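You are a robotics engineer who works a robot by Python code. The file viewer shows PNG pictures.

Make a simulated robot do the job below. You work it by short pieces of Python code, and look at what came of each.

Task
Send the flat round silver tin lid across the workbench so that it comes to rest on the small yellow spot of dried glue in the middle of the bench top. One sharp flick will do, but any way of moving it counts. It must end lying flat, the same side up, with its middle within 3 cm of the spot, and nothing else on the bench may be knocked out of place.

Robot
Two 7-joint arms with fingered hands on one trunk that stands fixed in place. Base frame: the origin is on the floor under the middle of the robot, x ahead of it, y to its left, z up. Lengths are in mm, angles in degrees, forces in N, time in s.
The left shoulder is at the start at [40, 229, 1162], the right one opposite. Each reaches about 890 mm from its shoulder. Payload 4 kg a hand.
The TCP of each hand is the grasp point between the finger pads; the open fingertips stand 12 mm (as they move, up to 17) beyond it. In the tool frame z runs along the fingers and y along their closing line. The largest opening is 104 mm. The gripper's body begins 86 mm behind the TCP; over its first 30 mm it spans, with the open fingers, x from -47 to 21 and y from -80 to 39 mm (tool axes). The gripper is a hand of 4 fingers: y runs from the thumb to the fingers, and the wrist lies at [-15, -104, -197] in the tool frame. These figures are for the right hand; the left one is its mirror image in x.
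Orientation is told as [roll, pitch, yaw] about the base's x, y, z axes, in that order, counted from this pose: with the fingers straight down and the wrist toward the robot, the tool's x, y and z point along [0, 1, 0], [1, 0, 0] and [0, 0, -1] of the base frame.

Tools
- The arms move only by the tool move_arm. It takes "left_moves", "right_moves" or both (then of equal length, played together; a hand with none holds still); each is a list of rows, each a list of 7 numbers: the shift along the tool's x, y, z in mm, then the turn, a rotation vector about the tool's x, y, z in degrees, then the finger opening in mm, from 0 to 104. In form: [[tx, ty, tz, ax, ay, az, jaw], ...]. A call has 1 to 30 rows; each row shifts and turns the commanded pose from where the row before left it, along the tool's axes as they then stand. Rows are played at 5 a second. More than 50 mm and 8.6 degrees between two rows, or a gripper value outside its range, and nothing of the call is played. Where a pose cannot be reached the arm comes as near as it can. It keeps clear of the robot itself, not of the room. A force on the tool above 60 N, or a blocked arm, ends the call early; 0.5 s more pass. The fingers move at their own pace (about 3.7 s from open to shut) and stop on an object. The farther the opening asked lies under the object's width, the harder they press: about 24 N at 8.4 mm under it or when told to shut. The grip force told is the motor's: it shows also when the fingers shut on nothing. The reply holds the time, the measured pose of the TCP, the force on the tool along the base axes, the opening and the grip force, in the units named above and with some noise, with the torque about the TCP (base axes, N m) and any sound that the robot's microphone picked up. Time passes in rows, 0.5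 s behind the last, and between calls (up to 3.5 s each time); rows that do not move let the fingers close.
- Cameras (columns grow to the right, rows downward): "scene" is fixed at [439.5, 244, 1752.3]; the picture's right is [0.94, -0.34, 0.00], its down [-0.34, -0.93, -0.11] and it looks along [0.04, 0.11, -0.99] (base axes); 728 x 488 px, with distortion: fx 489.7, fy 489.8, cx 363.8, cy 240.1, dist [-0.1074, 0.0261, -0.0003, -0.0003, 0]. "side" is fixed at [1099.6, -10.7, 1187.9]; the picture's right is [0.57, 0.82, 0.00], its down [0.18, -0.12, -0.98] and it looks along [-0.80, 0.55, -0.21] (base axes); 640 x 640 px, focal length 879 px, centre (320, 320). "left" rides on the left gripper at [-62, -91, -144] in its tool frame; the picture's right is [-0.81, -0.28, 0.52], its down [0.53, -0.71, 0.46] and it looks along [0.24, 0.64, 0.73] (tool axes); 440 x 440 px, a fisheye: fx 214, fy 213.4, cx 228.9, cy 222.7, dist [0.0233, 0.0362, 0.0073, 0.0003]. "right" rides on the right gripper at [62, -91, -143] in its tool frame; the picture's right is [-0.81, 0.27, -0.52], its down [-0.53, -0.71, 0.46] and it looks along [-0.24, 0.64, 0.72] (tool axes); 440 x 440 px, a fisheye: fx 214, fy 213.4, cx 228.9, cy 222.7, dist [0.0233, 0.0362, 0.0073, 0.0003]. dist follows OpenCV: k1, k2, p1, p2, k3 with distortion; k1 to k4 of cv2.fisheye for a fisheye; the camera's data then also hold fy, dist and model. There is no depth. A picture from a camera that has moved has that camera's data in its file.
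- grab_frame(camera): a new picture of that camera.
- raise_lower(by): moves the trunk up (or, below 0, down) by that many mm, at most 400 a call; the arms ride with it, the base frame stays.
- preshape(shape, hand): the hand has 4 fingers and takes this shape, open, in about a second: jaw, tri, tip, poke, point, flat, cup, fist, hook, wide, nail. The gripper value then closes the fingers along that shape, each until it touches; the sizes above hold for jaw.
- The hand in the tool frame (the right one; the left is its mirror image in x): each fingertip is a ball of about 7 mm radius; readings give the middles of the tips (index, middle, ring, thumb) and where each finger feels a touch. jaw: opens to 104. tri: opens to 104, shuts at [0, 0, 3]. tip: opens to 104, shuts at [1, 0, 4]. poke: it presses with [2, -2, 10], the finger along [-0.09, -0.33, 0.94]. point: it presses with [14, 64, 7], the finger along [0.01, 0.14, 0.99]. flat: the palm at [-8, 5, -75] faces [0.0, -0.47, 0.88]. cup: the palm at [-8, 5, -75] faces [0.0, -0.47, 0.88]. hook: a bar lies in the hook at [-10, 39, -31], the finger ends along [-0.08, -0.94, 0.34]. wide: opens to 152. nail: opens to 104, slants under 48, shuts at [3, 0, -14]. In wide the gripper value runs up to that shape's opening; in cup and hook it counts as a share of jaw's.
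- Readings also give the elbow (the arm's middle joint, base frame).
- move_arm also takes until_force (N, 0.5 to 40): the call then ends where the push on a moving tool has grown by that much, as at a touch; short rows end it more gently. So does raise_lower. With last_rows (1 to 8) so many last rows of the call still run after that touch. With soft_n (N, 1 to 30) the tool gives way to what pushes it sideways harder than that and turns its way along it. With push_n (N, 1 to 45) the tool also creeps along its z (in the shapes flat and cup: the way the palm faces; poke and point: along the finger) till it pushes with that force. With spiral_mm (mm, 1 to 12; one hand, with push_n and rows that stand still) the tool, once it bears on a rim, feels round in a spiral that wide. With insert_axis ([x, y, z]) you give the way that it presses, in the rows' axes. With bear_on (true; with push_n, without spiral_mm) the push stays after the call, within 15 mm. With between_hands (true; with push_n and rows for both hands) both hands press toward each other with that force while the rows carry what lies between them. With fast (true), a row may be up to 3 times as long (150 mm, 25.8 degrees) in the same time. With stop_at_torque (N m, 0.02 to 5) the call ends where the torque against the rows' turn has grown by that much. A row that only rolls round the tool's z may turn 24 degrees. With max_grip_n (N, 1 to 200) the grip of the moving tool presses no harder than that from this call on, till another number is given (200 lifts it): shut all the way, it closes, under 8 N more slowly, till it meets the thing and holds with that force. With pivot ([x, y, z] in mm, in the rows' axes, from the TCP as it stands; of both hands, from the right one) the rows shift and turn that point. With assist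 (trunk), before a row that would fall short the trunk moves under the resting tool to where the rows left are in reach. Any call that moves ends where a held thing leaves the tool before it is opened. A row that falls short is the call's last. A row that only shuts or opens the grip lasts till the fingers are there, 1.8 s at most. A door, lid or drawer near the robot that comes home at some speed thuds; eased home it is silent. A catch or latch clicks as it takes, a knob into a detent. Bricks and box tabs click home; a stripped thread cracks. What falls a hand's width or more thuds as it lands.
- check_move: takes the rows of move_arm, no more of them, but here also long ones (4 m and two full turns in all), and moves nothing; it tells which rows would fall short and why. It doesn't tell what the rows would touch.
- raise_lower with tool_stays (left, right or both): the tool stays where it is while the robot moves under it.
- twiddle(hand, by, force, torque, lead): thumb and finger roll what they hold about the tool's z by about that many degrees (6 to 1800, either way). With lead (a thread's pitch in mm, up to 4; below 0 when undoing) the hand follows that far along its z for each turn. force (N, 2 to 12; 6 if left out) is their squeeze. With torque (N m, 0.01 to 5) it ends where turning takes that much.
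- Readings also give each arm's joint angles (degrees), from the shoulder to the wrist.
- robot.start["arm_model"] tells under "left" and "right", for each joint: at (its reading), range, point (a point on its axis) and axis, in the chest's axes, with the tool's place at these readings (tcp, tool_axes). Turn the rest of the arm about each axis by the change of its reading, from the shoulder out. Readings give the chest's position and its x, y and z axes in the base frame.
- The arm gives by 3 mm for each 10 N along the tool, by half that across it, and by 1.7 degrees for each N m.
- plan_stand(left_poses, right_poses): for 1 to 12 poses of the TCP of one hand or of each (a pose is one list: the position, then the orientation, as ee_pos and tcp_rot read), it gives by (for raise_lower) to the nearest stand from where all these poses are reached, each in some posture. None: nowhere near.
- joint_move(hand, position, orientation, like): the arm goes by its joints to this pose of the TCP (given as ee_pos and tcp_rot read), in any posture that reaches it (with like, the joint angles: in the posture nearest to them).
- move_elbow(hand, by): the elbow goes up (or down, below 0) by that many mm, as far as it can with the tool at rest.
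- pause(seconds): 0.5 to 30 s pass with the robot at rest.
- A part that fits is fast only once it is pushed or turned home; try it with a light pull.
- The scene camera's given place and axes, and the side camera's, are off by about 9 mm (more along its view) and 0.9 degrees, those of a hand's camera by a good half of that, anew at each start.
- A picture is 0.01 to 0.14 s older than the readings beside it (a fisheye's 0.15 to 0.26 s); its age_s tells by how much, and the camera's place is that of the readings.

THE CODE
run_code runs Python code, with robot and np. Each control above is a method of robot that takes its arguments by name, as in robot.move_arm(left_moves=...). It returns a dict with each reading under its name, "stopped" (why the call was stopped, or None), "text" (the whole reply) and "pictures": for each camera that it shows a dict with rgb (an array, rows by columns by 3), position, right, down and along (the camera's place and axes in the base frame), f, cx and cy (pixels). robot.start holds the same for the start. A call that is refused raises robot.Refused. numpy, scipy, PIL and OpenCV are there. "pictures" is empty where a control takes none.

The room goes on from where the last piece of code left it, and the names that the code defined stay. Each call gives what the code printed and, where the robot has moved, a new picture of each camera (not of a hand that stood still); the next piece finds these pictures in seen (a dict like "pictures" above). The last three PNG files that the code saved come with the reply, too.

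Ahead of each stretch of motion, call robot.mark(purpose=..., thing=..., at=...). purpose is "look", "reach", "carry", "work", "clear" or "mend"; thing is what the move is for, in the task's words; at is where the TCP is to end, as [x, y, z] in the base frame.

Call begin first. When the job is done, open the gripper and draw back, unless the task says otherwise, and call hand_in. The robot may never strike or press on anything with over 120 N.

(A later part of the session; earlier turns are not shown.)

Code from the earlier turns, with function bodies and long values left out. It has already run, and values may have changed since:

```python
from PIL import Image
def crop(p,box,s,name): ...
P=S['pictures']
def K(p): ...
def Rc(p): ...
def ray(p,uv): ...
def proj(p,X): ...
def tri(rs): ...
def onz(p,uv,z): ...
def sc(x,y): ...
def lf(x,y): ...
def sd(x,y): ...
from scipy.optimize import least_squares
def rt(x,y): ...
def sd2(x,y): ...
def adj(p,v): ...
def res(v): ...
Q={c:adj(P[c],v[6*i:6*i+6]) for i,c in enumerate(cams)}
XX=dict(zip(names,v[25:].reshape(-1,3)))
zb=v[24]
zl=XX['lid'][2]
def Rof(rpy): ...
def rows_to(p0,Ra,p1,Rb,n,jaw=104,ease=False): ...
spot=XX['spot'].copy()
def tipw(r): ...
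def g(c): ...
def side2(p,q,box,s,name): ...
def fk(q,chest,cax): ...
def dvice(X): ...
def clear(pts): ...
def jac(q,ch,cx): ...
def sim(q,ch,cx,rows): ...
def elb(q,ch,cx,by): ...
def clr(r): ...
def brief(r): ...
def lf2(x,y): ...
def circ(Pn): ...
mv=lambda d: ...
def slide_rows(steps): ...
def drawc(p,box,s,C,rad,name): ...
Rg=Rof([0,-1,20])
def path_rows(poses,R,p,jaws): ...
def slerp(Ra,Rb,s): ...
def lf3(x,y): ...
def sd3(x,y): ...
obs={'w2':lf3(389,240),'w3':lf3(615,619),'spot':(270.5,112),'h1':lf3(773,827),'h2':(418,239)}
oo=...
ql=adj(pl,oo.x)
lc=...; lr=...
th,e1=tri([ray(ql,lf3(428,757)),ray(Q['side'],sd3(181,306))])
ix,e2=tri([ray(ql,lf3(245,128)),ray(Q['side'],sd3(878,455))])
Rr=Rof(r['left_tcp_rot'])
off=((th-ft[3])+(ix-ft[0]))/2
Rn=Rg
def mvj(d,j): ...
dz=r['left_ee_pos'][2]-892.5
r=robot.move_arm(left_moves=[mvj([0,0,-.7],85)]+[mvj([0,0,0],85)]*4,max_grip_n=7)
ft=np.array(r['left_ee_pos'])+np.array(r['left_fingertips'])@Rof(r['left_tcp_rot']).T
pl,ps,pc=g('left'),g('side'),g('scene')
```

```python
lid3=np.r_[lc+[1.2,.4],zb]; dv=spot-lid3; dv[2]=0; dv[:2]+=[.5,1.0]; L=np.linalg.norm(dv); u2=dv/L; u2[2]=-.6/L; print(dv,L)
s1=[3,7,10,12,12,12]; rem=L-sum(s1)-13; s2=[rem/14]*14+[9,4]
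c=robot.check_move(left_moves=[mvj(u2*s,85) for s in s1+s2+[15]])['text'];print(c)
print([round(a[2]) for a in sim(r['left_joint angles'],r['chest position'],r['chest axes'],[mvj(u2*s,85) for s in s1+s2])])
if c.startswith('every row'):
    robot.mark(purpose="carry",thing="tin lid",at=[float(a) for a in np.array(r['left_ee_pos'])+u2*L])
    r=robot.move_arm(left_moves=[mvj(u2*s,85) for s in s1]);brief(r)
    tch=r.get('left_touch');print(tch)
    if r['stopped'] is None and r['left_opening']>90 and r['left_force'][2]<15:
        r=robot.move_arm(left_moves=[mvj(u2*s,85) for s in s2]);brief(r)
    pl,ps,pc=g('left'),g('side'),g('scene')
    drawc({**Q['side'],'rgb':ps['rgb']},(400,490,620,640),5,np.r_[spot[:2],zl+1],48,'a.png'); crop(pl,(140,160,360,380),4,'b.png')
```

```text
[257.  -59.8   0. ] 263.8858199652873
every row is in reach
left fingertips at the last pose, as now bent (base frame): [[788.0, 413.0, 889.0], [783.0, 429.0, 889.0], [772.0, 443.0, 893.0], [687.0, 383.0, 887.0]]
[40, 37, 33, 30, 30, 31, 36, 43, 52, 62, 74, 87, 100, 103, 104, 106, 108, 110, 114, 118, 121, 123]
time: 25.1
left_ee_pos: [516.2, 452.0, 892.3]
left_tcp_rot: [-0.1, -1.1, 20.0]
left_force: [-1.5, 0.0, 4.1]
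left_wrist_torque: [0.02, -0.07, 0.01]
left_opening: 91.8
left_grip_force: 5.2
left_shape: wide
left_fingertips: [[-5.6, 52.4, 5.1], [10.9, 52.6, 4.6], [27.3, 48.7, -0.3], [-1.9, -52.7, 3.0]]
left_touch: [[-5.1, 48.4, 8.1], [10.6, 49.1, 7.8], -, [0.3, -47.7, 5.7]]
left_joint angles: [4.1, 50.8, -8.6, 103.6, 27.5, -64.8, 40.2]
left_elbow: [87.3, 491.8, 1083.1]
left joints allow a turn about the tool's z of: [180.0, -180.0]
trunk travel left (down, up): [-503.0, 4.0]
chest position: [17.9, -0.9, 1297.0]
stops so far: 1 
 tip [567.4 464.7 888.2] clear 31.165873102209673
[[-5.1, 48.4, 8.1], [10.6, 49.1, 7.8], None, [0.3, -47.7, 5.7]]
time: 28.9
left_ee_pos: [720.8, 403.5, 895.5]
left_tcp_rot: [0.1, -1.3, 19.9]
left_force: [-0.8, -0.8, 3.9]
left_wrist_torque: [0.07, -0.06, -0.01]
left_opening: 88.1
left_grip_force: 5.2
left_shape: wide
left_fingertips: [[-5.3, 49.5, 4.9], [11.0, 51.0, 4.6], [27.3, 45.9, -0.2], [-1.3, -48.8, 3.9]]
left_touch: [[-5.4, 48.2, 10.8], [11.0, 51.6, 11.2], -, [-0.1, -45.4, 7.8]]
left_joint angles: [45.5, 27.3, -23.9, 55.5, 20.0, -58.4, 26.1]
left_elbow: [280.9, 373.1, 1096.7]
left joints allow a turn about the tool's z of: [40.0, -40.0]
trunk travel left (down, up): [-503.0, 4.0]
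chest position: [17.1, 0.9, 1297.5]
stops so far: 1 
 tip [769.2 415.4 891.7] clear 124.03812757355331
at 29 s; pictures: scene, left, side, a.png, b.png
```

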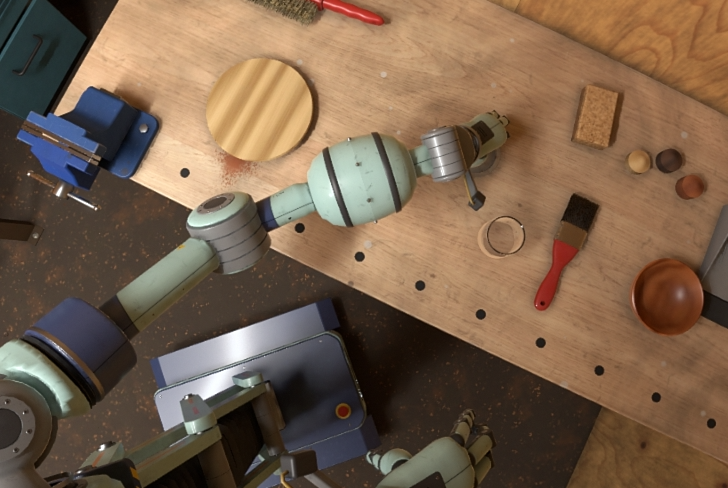

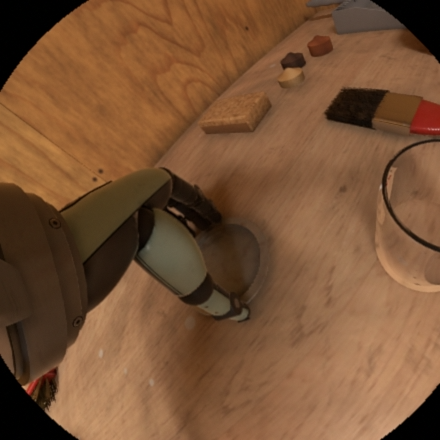

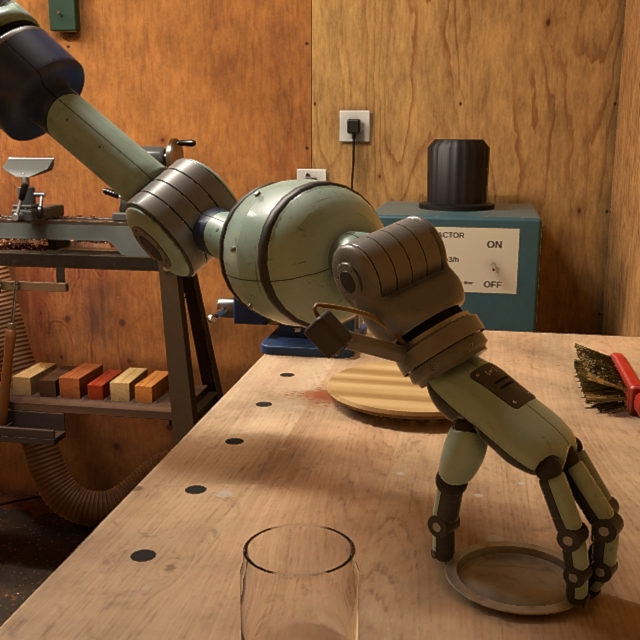

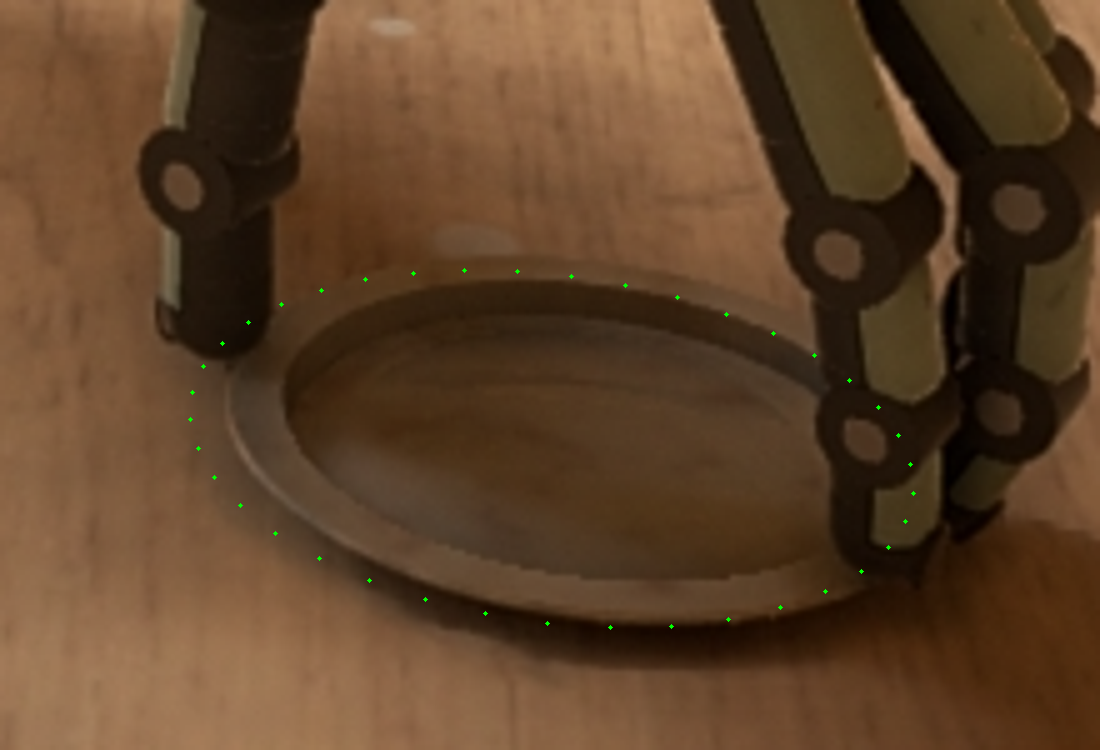

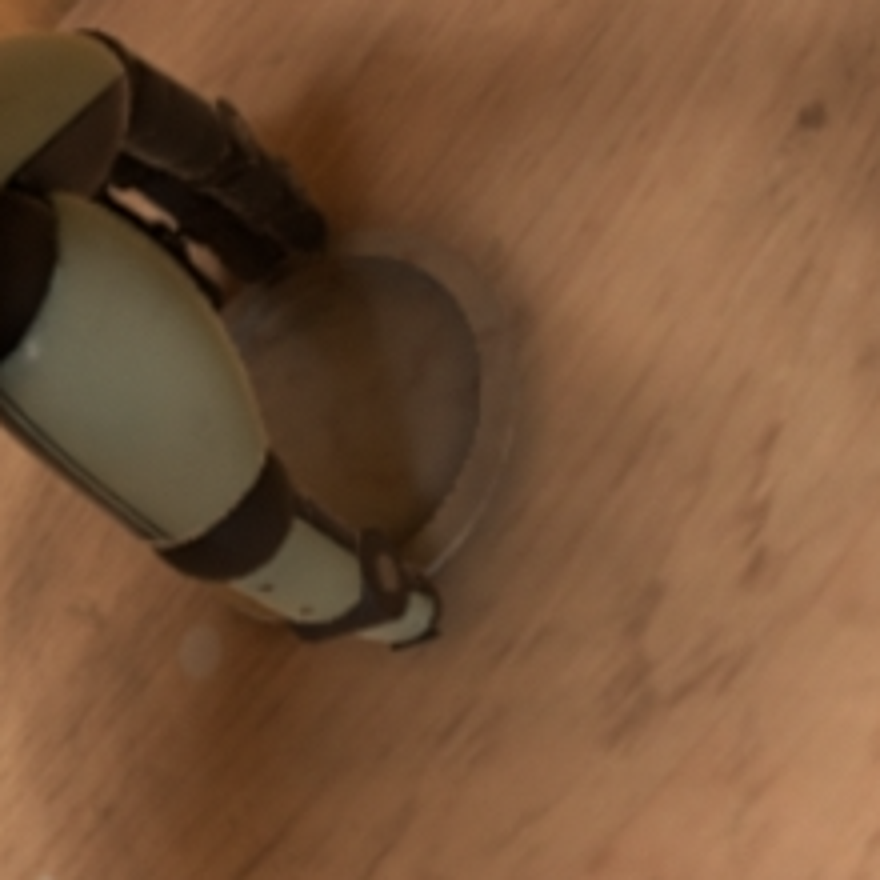

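```python
rows=[mvj([0,0,1],104),mvj([0,0,2],104),mvj([0,0,4],104),mvj([0,0,10],104),mvj([-4,0,20],104),mvj([-15,2,28],104),mvj([-26,4,30],104),mvj([-32,5,28],104),mvj([-32,5,24],104),mvj([-24,4,16],104),mvj([-10,2,7],104)]
print(robot.check_move(left_moves=rows)['text']);cl=[round(a[2]) for a in sim(r['left_joint angles'],r['chest position'],r['chest axes'],rows)];print(cl)
assert min(cl)>50
robot.mark(purpose="clear",thing="tin lid",at=[578,425,1064])
r=robot.move_arm(left_moves=rows);brief(r)
pl,ps,pc=g('left'),g('side'),g('scene')
drawc({**Q['side'],'rgb':ps['rgb']},(400,490,620,640),5,np.r_[spot[:2],zl+1],48,'a.png')
drawc({**Q['scene'],'rgb':pc['rgb']},(420,100,540,210),8,np.r_[spot[:2],zl+1],48,'b.png')
Image.fromarray(np.clip(np.abs(pc['rgb'].astype(int)-P['scene']['rgb'].astype(int))*3,0,255).astype(np.uint8)).save('c.png')
```

```text
every row is in reach
left fingertips at the last pose, as now bent (base frame): [[625.0, 437.0, 1058.0], [622.0, 454.0, 1059.0], [612.0, 468.0, 1063.0], [532.0, 409.0, 1057.0]]
[124, 125, 127, 132, 140, 149, 151, 149, 126, 110, 105]
time: 33.0
left_ee_pos: [576.6, 426.6, 1061.5]
left_tcp_rot: [0.1, -1.3, 19.8]
left_force: [0.0, 0.0, -0.1]
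left_wrist_torque: [-0.03, 0.02, -0.03]
left_opening: 105.3
left_grip_force: 0.0
left_shape: wide
left_fingertips: [[-5.4, 59.8, 3.9], [11.6, 59.1, 4.1], [26.8, 60.4, -0.9], [0.1, -59.0, 2.0]]
left_joint angles: [30.6, 47.7, -9.9, 105.3, 33.2, -90.4, 34.0]
left_elbow: [187.2, 480.0, 1112.1]
left joints allow a turn about the tool's z of: [130.0, -50.0]
trunk travel left (down, up): [-503.0, 4.0]
chest position: [17.7, 0.1, 1296.8]
stops so far: 1 
 tip [ 634.8  441.8 1058.9] clear 103.77514890893497
at 33 s; pictures: scene, left, side, a.png, b.png, c.png
```

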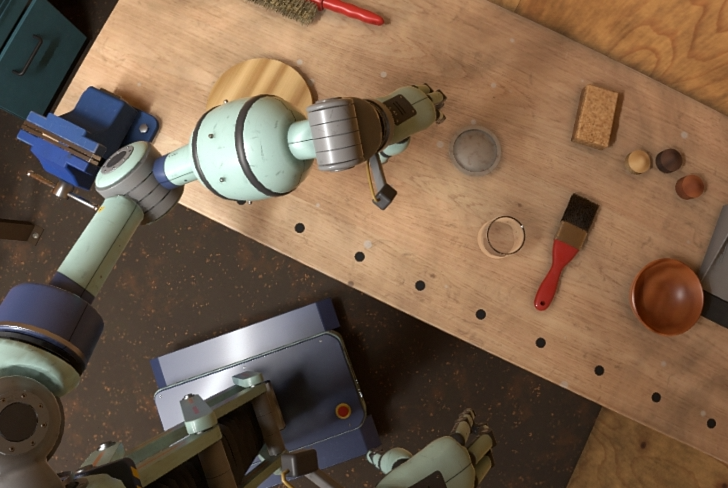

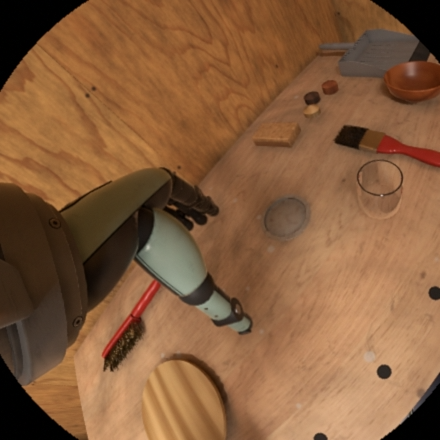

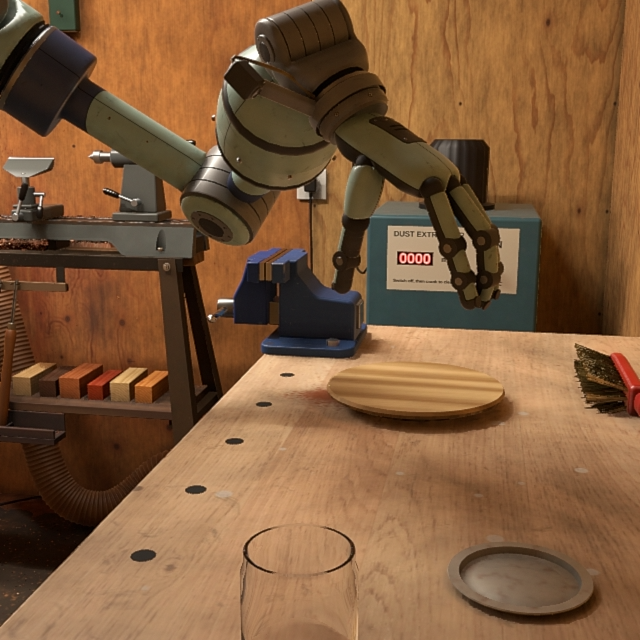

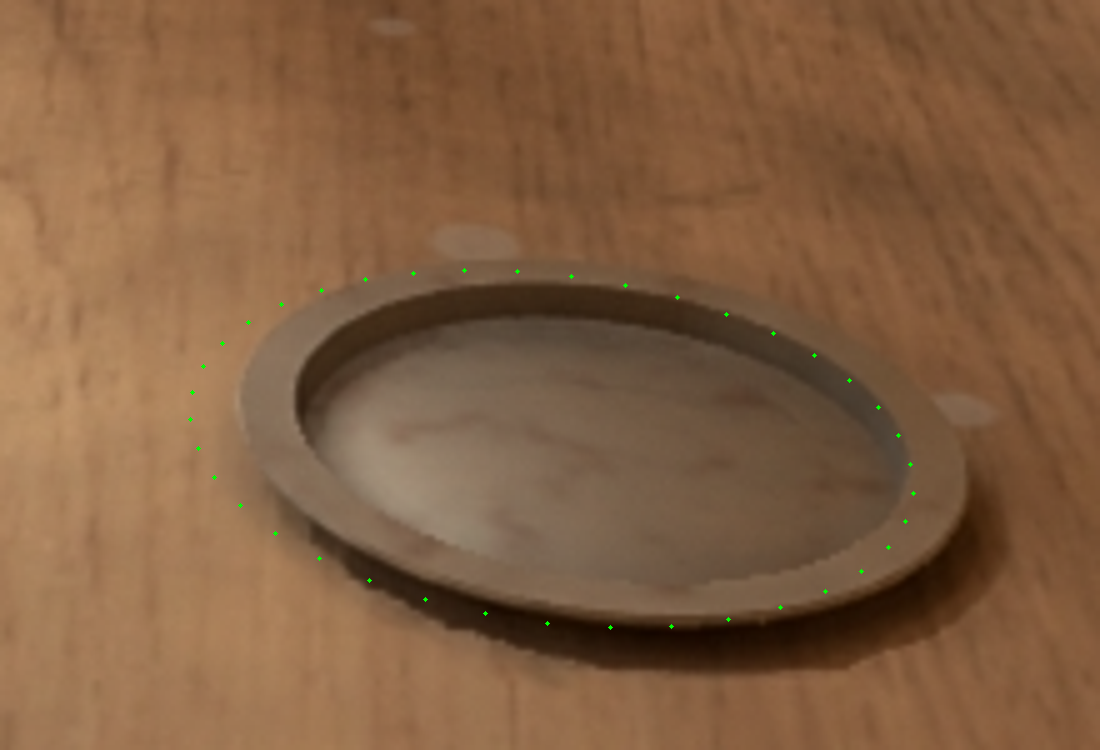

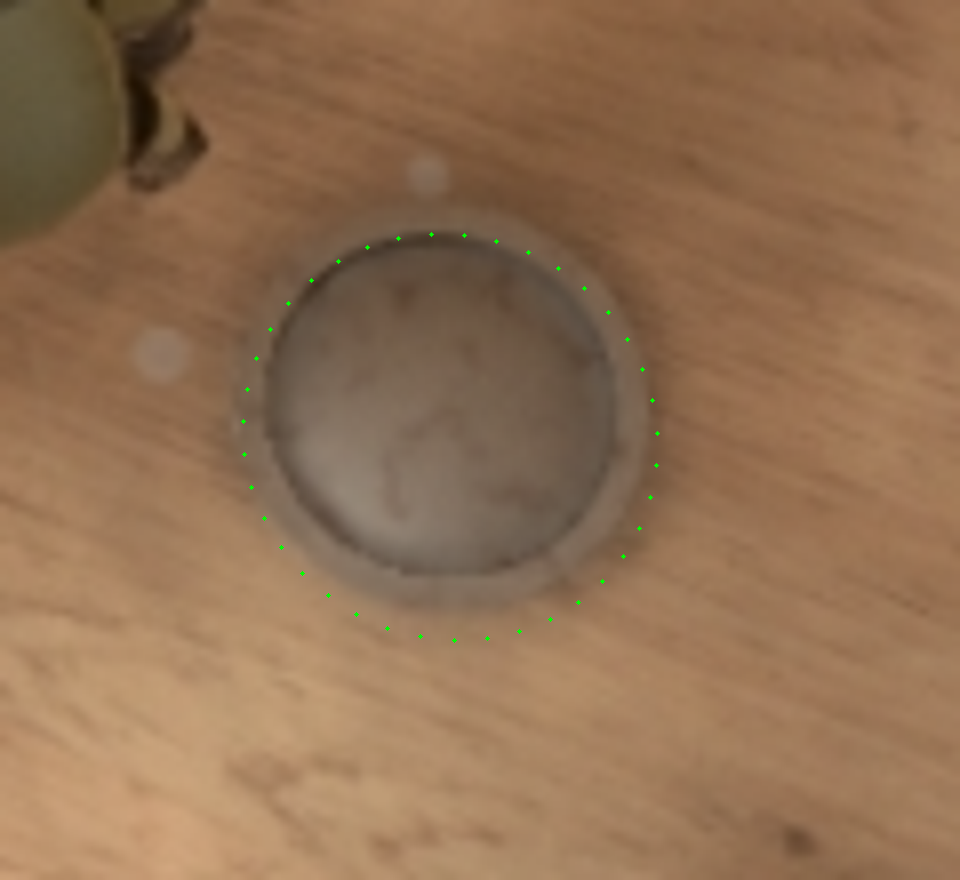

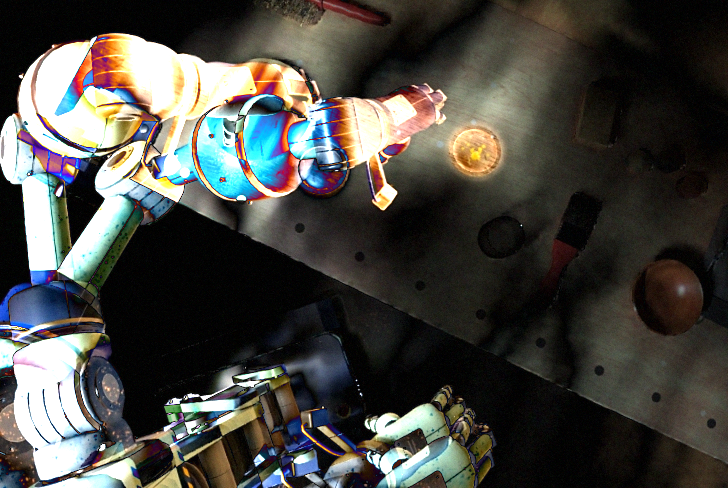

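Request:
hand_in()

```text
Handed in.
```

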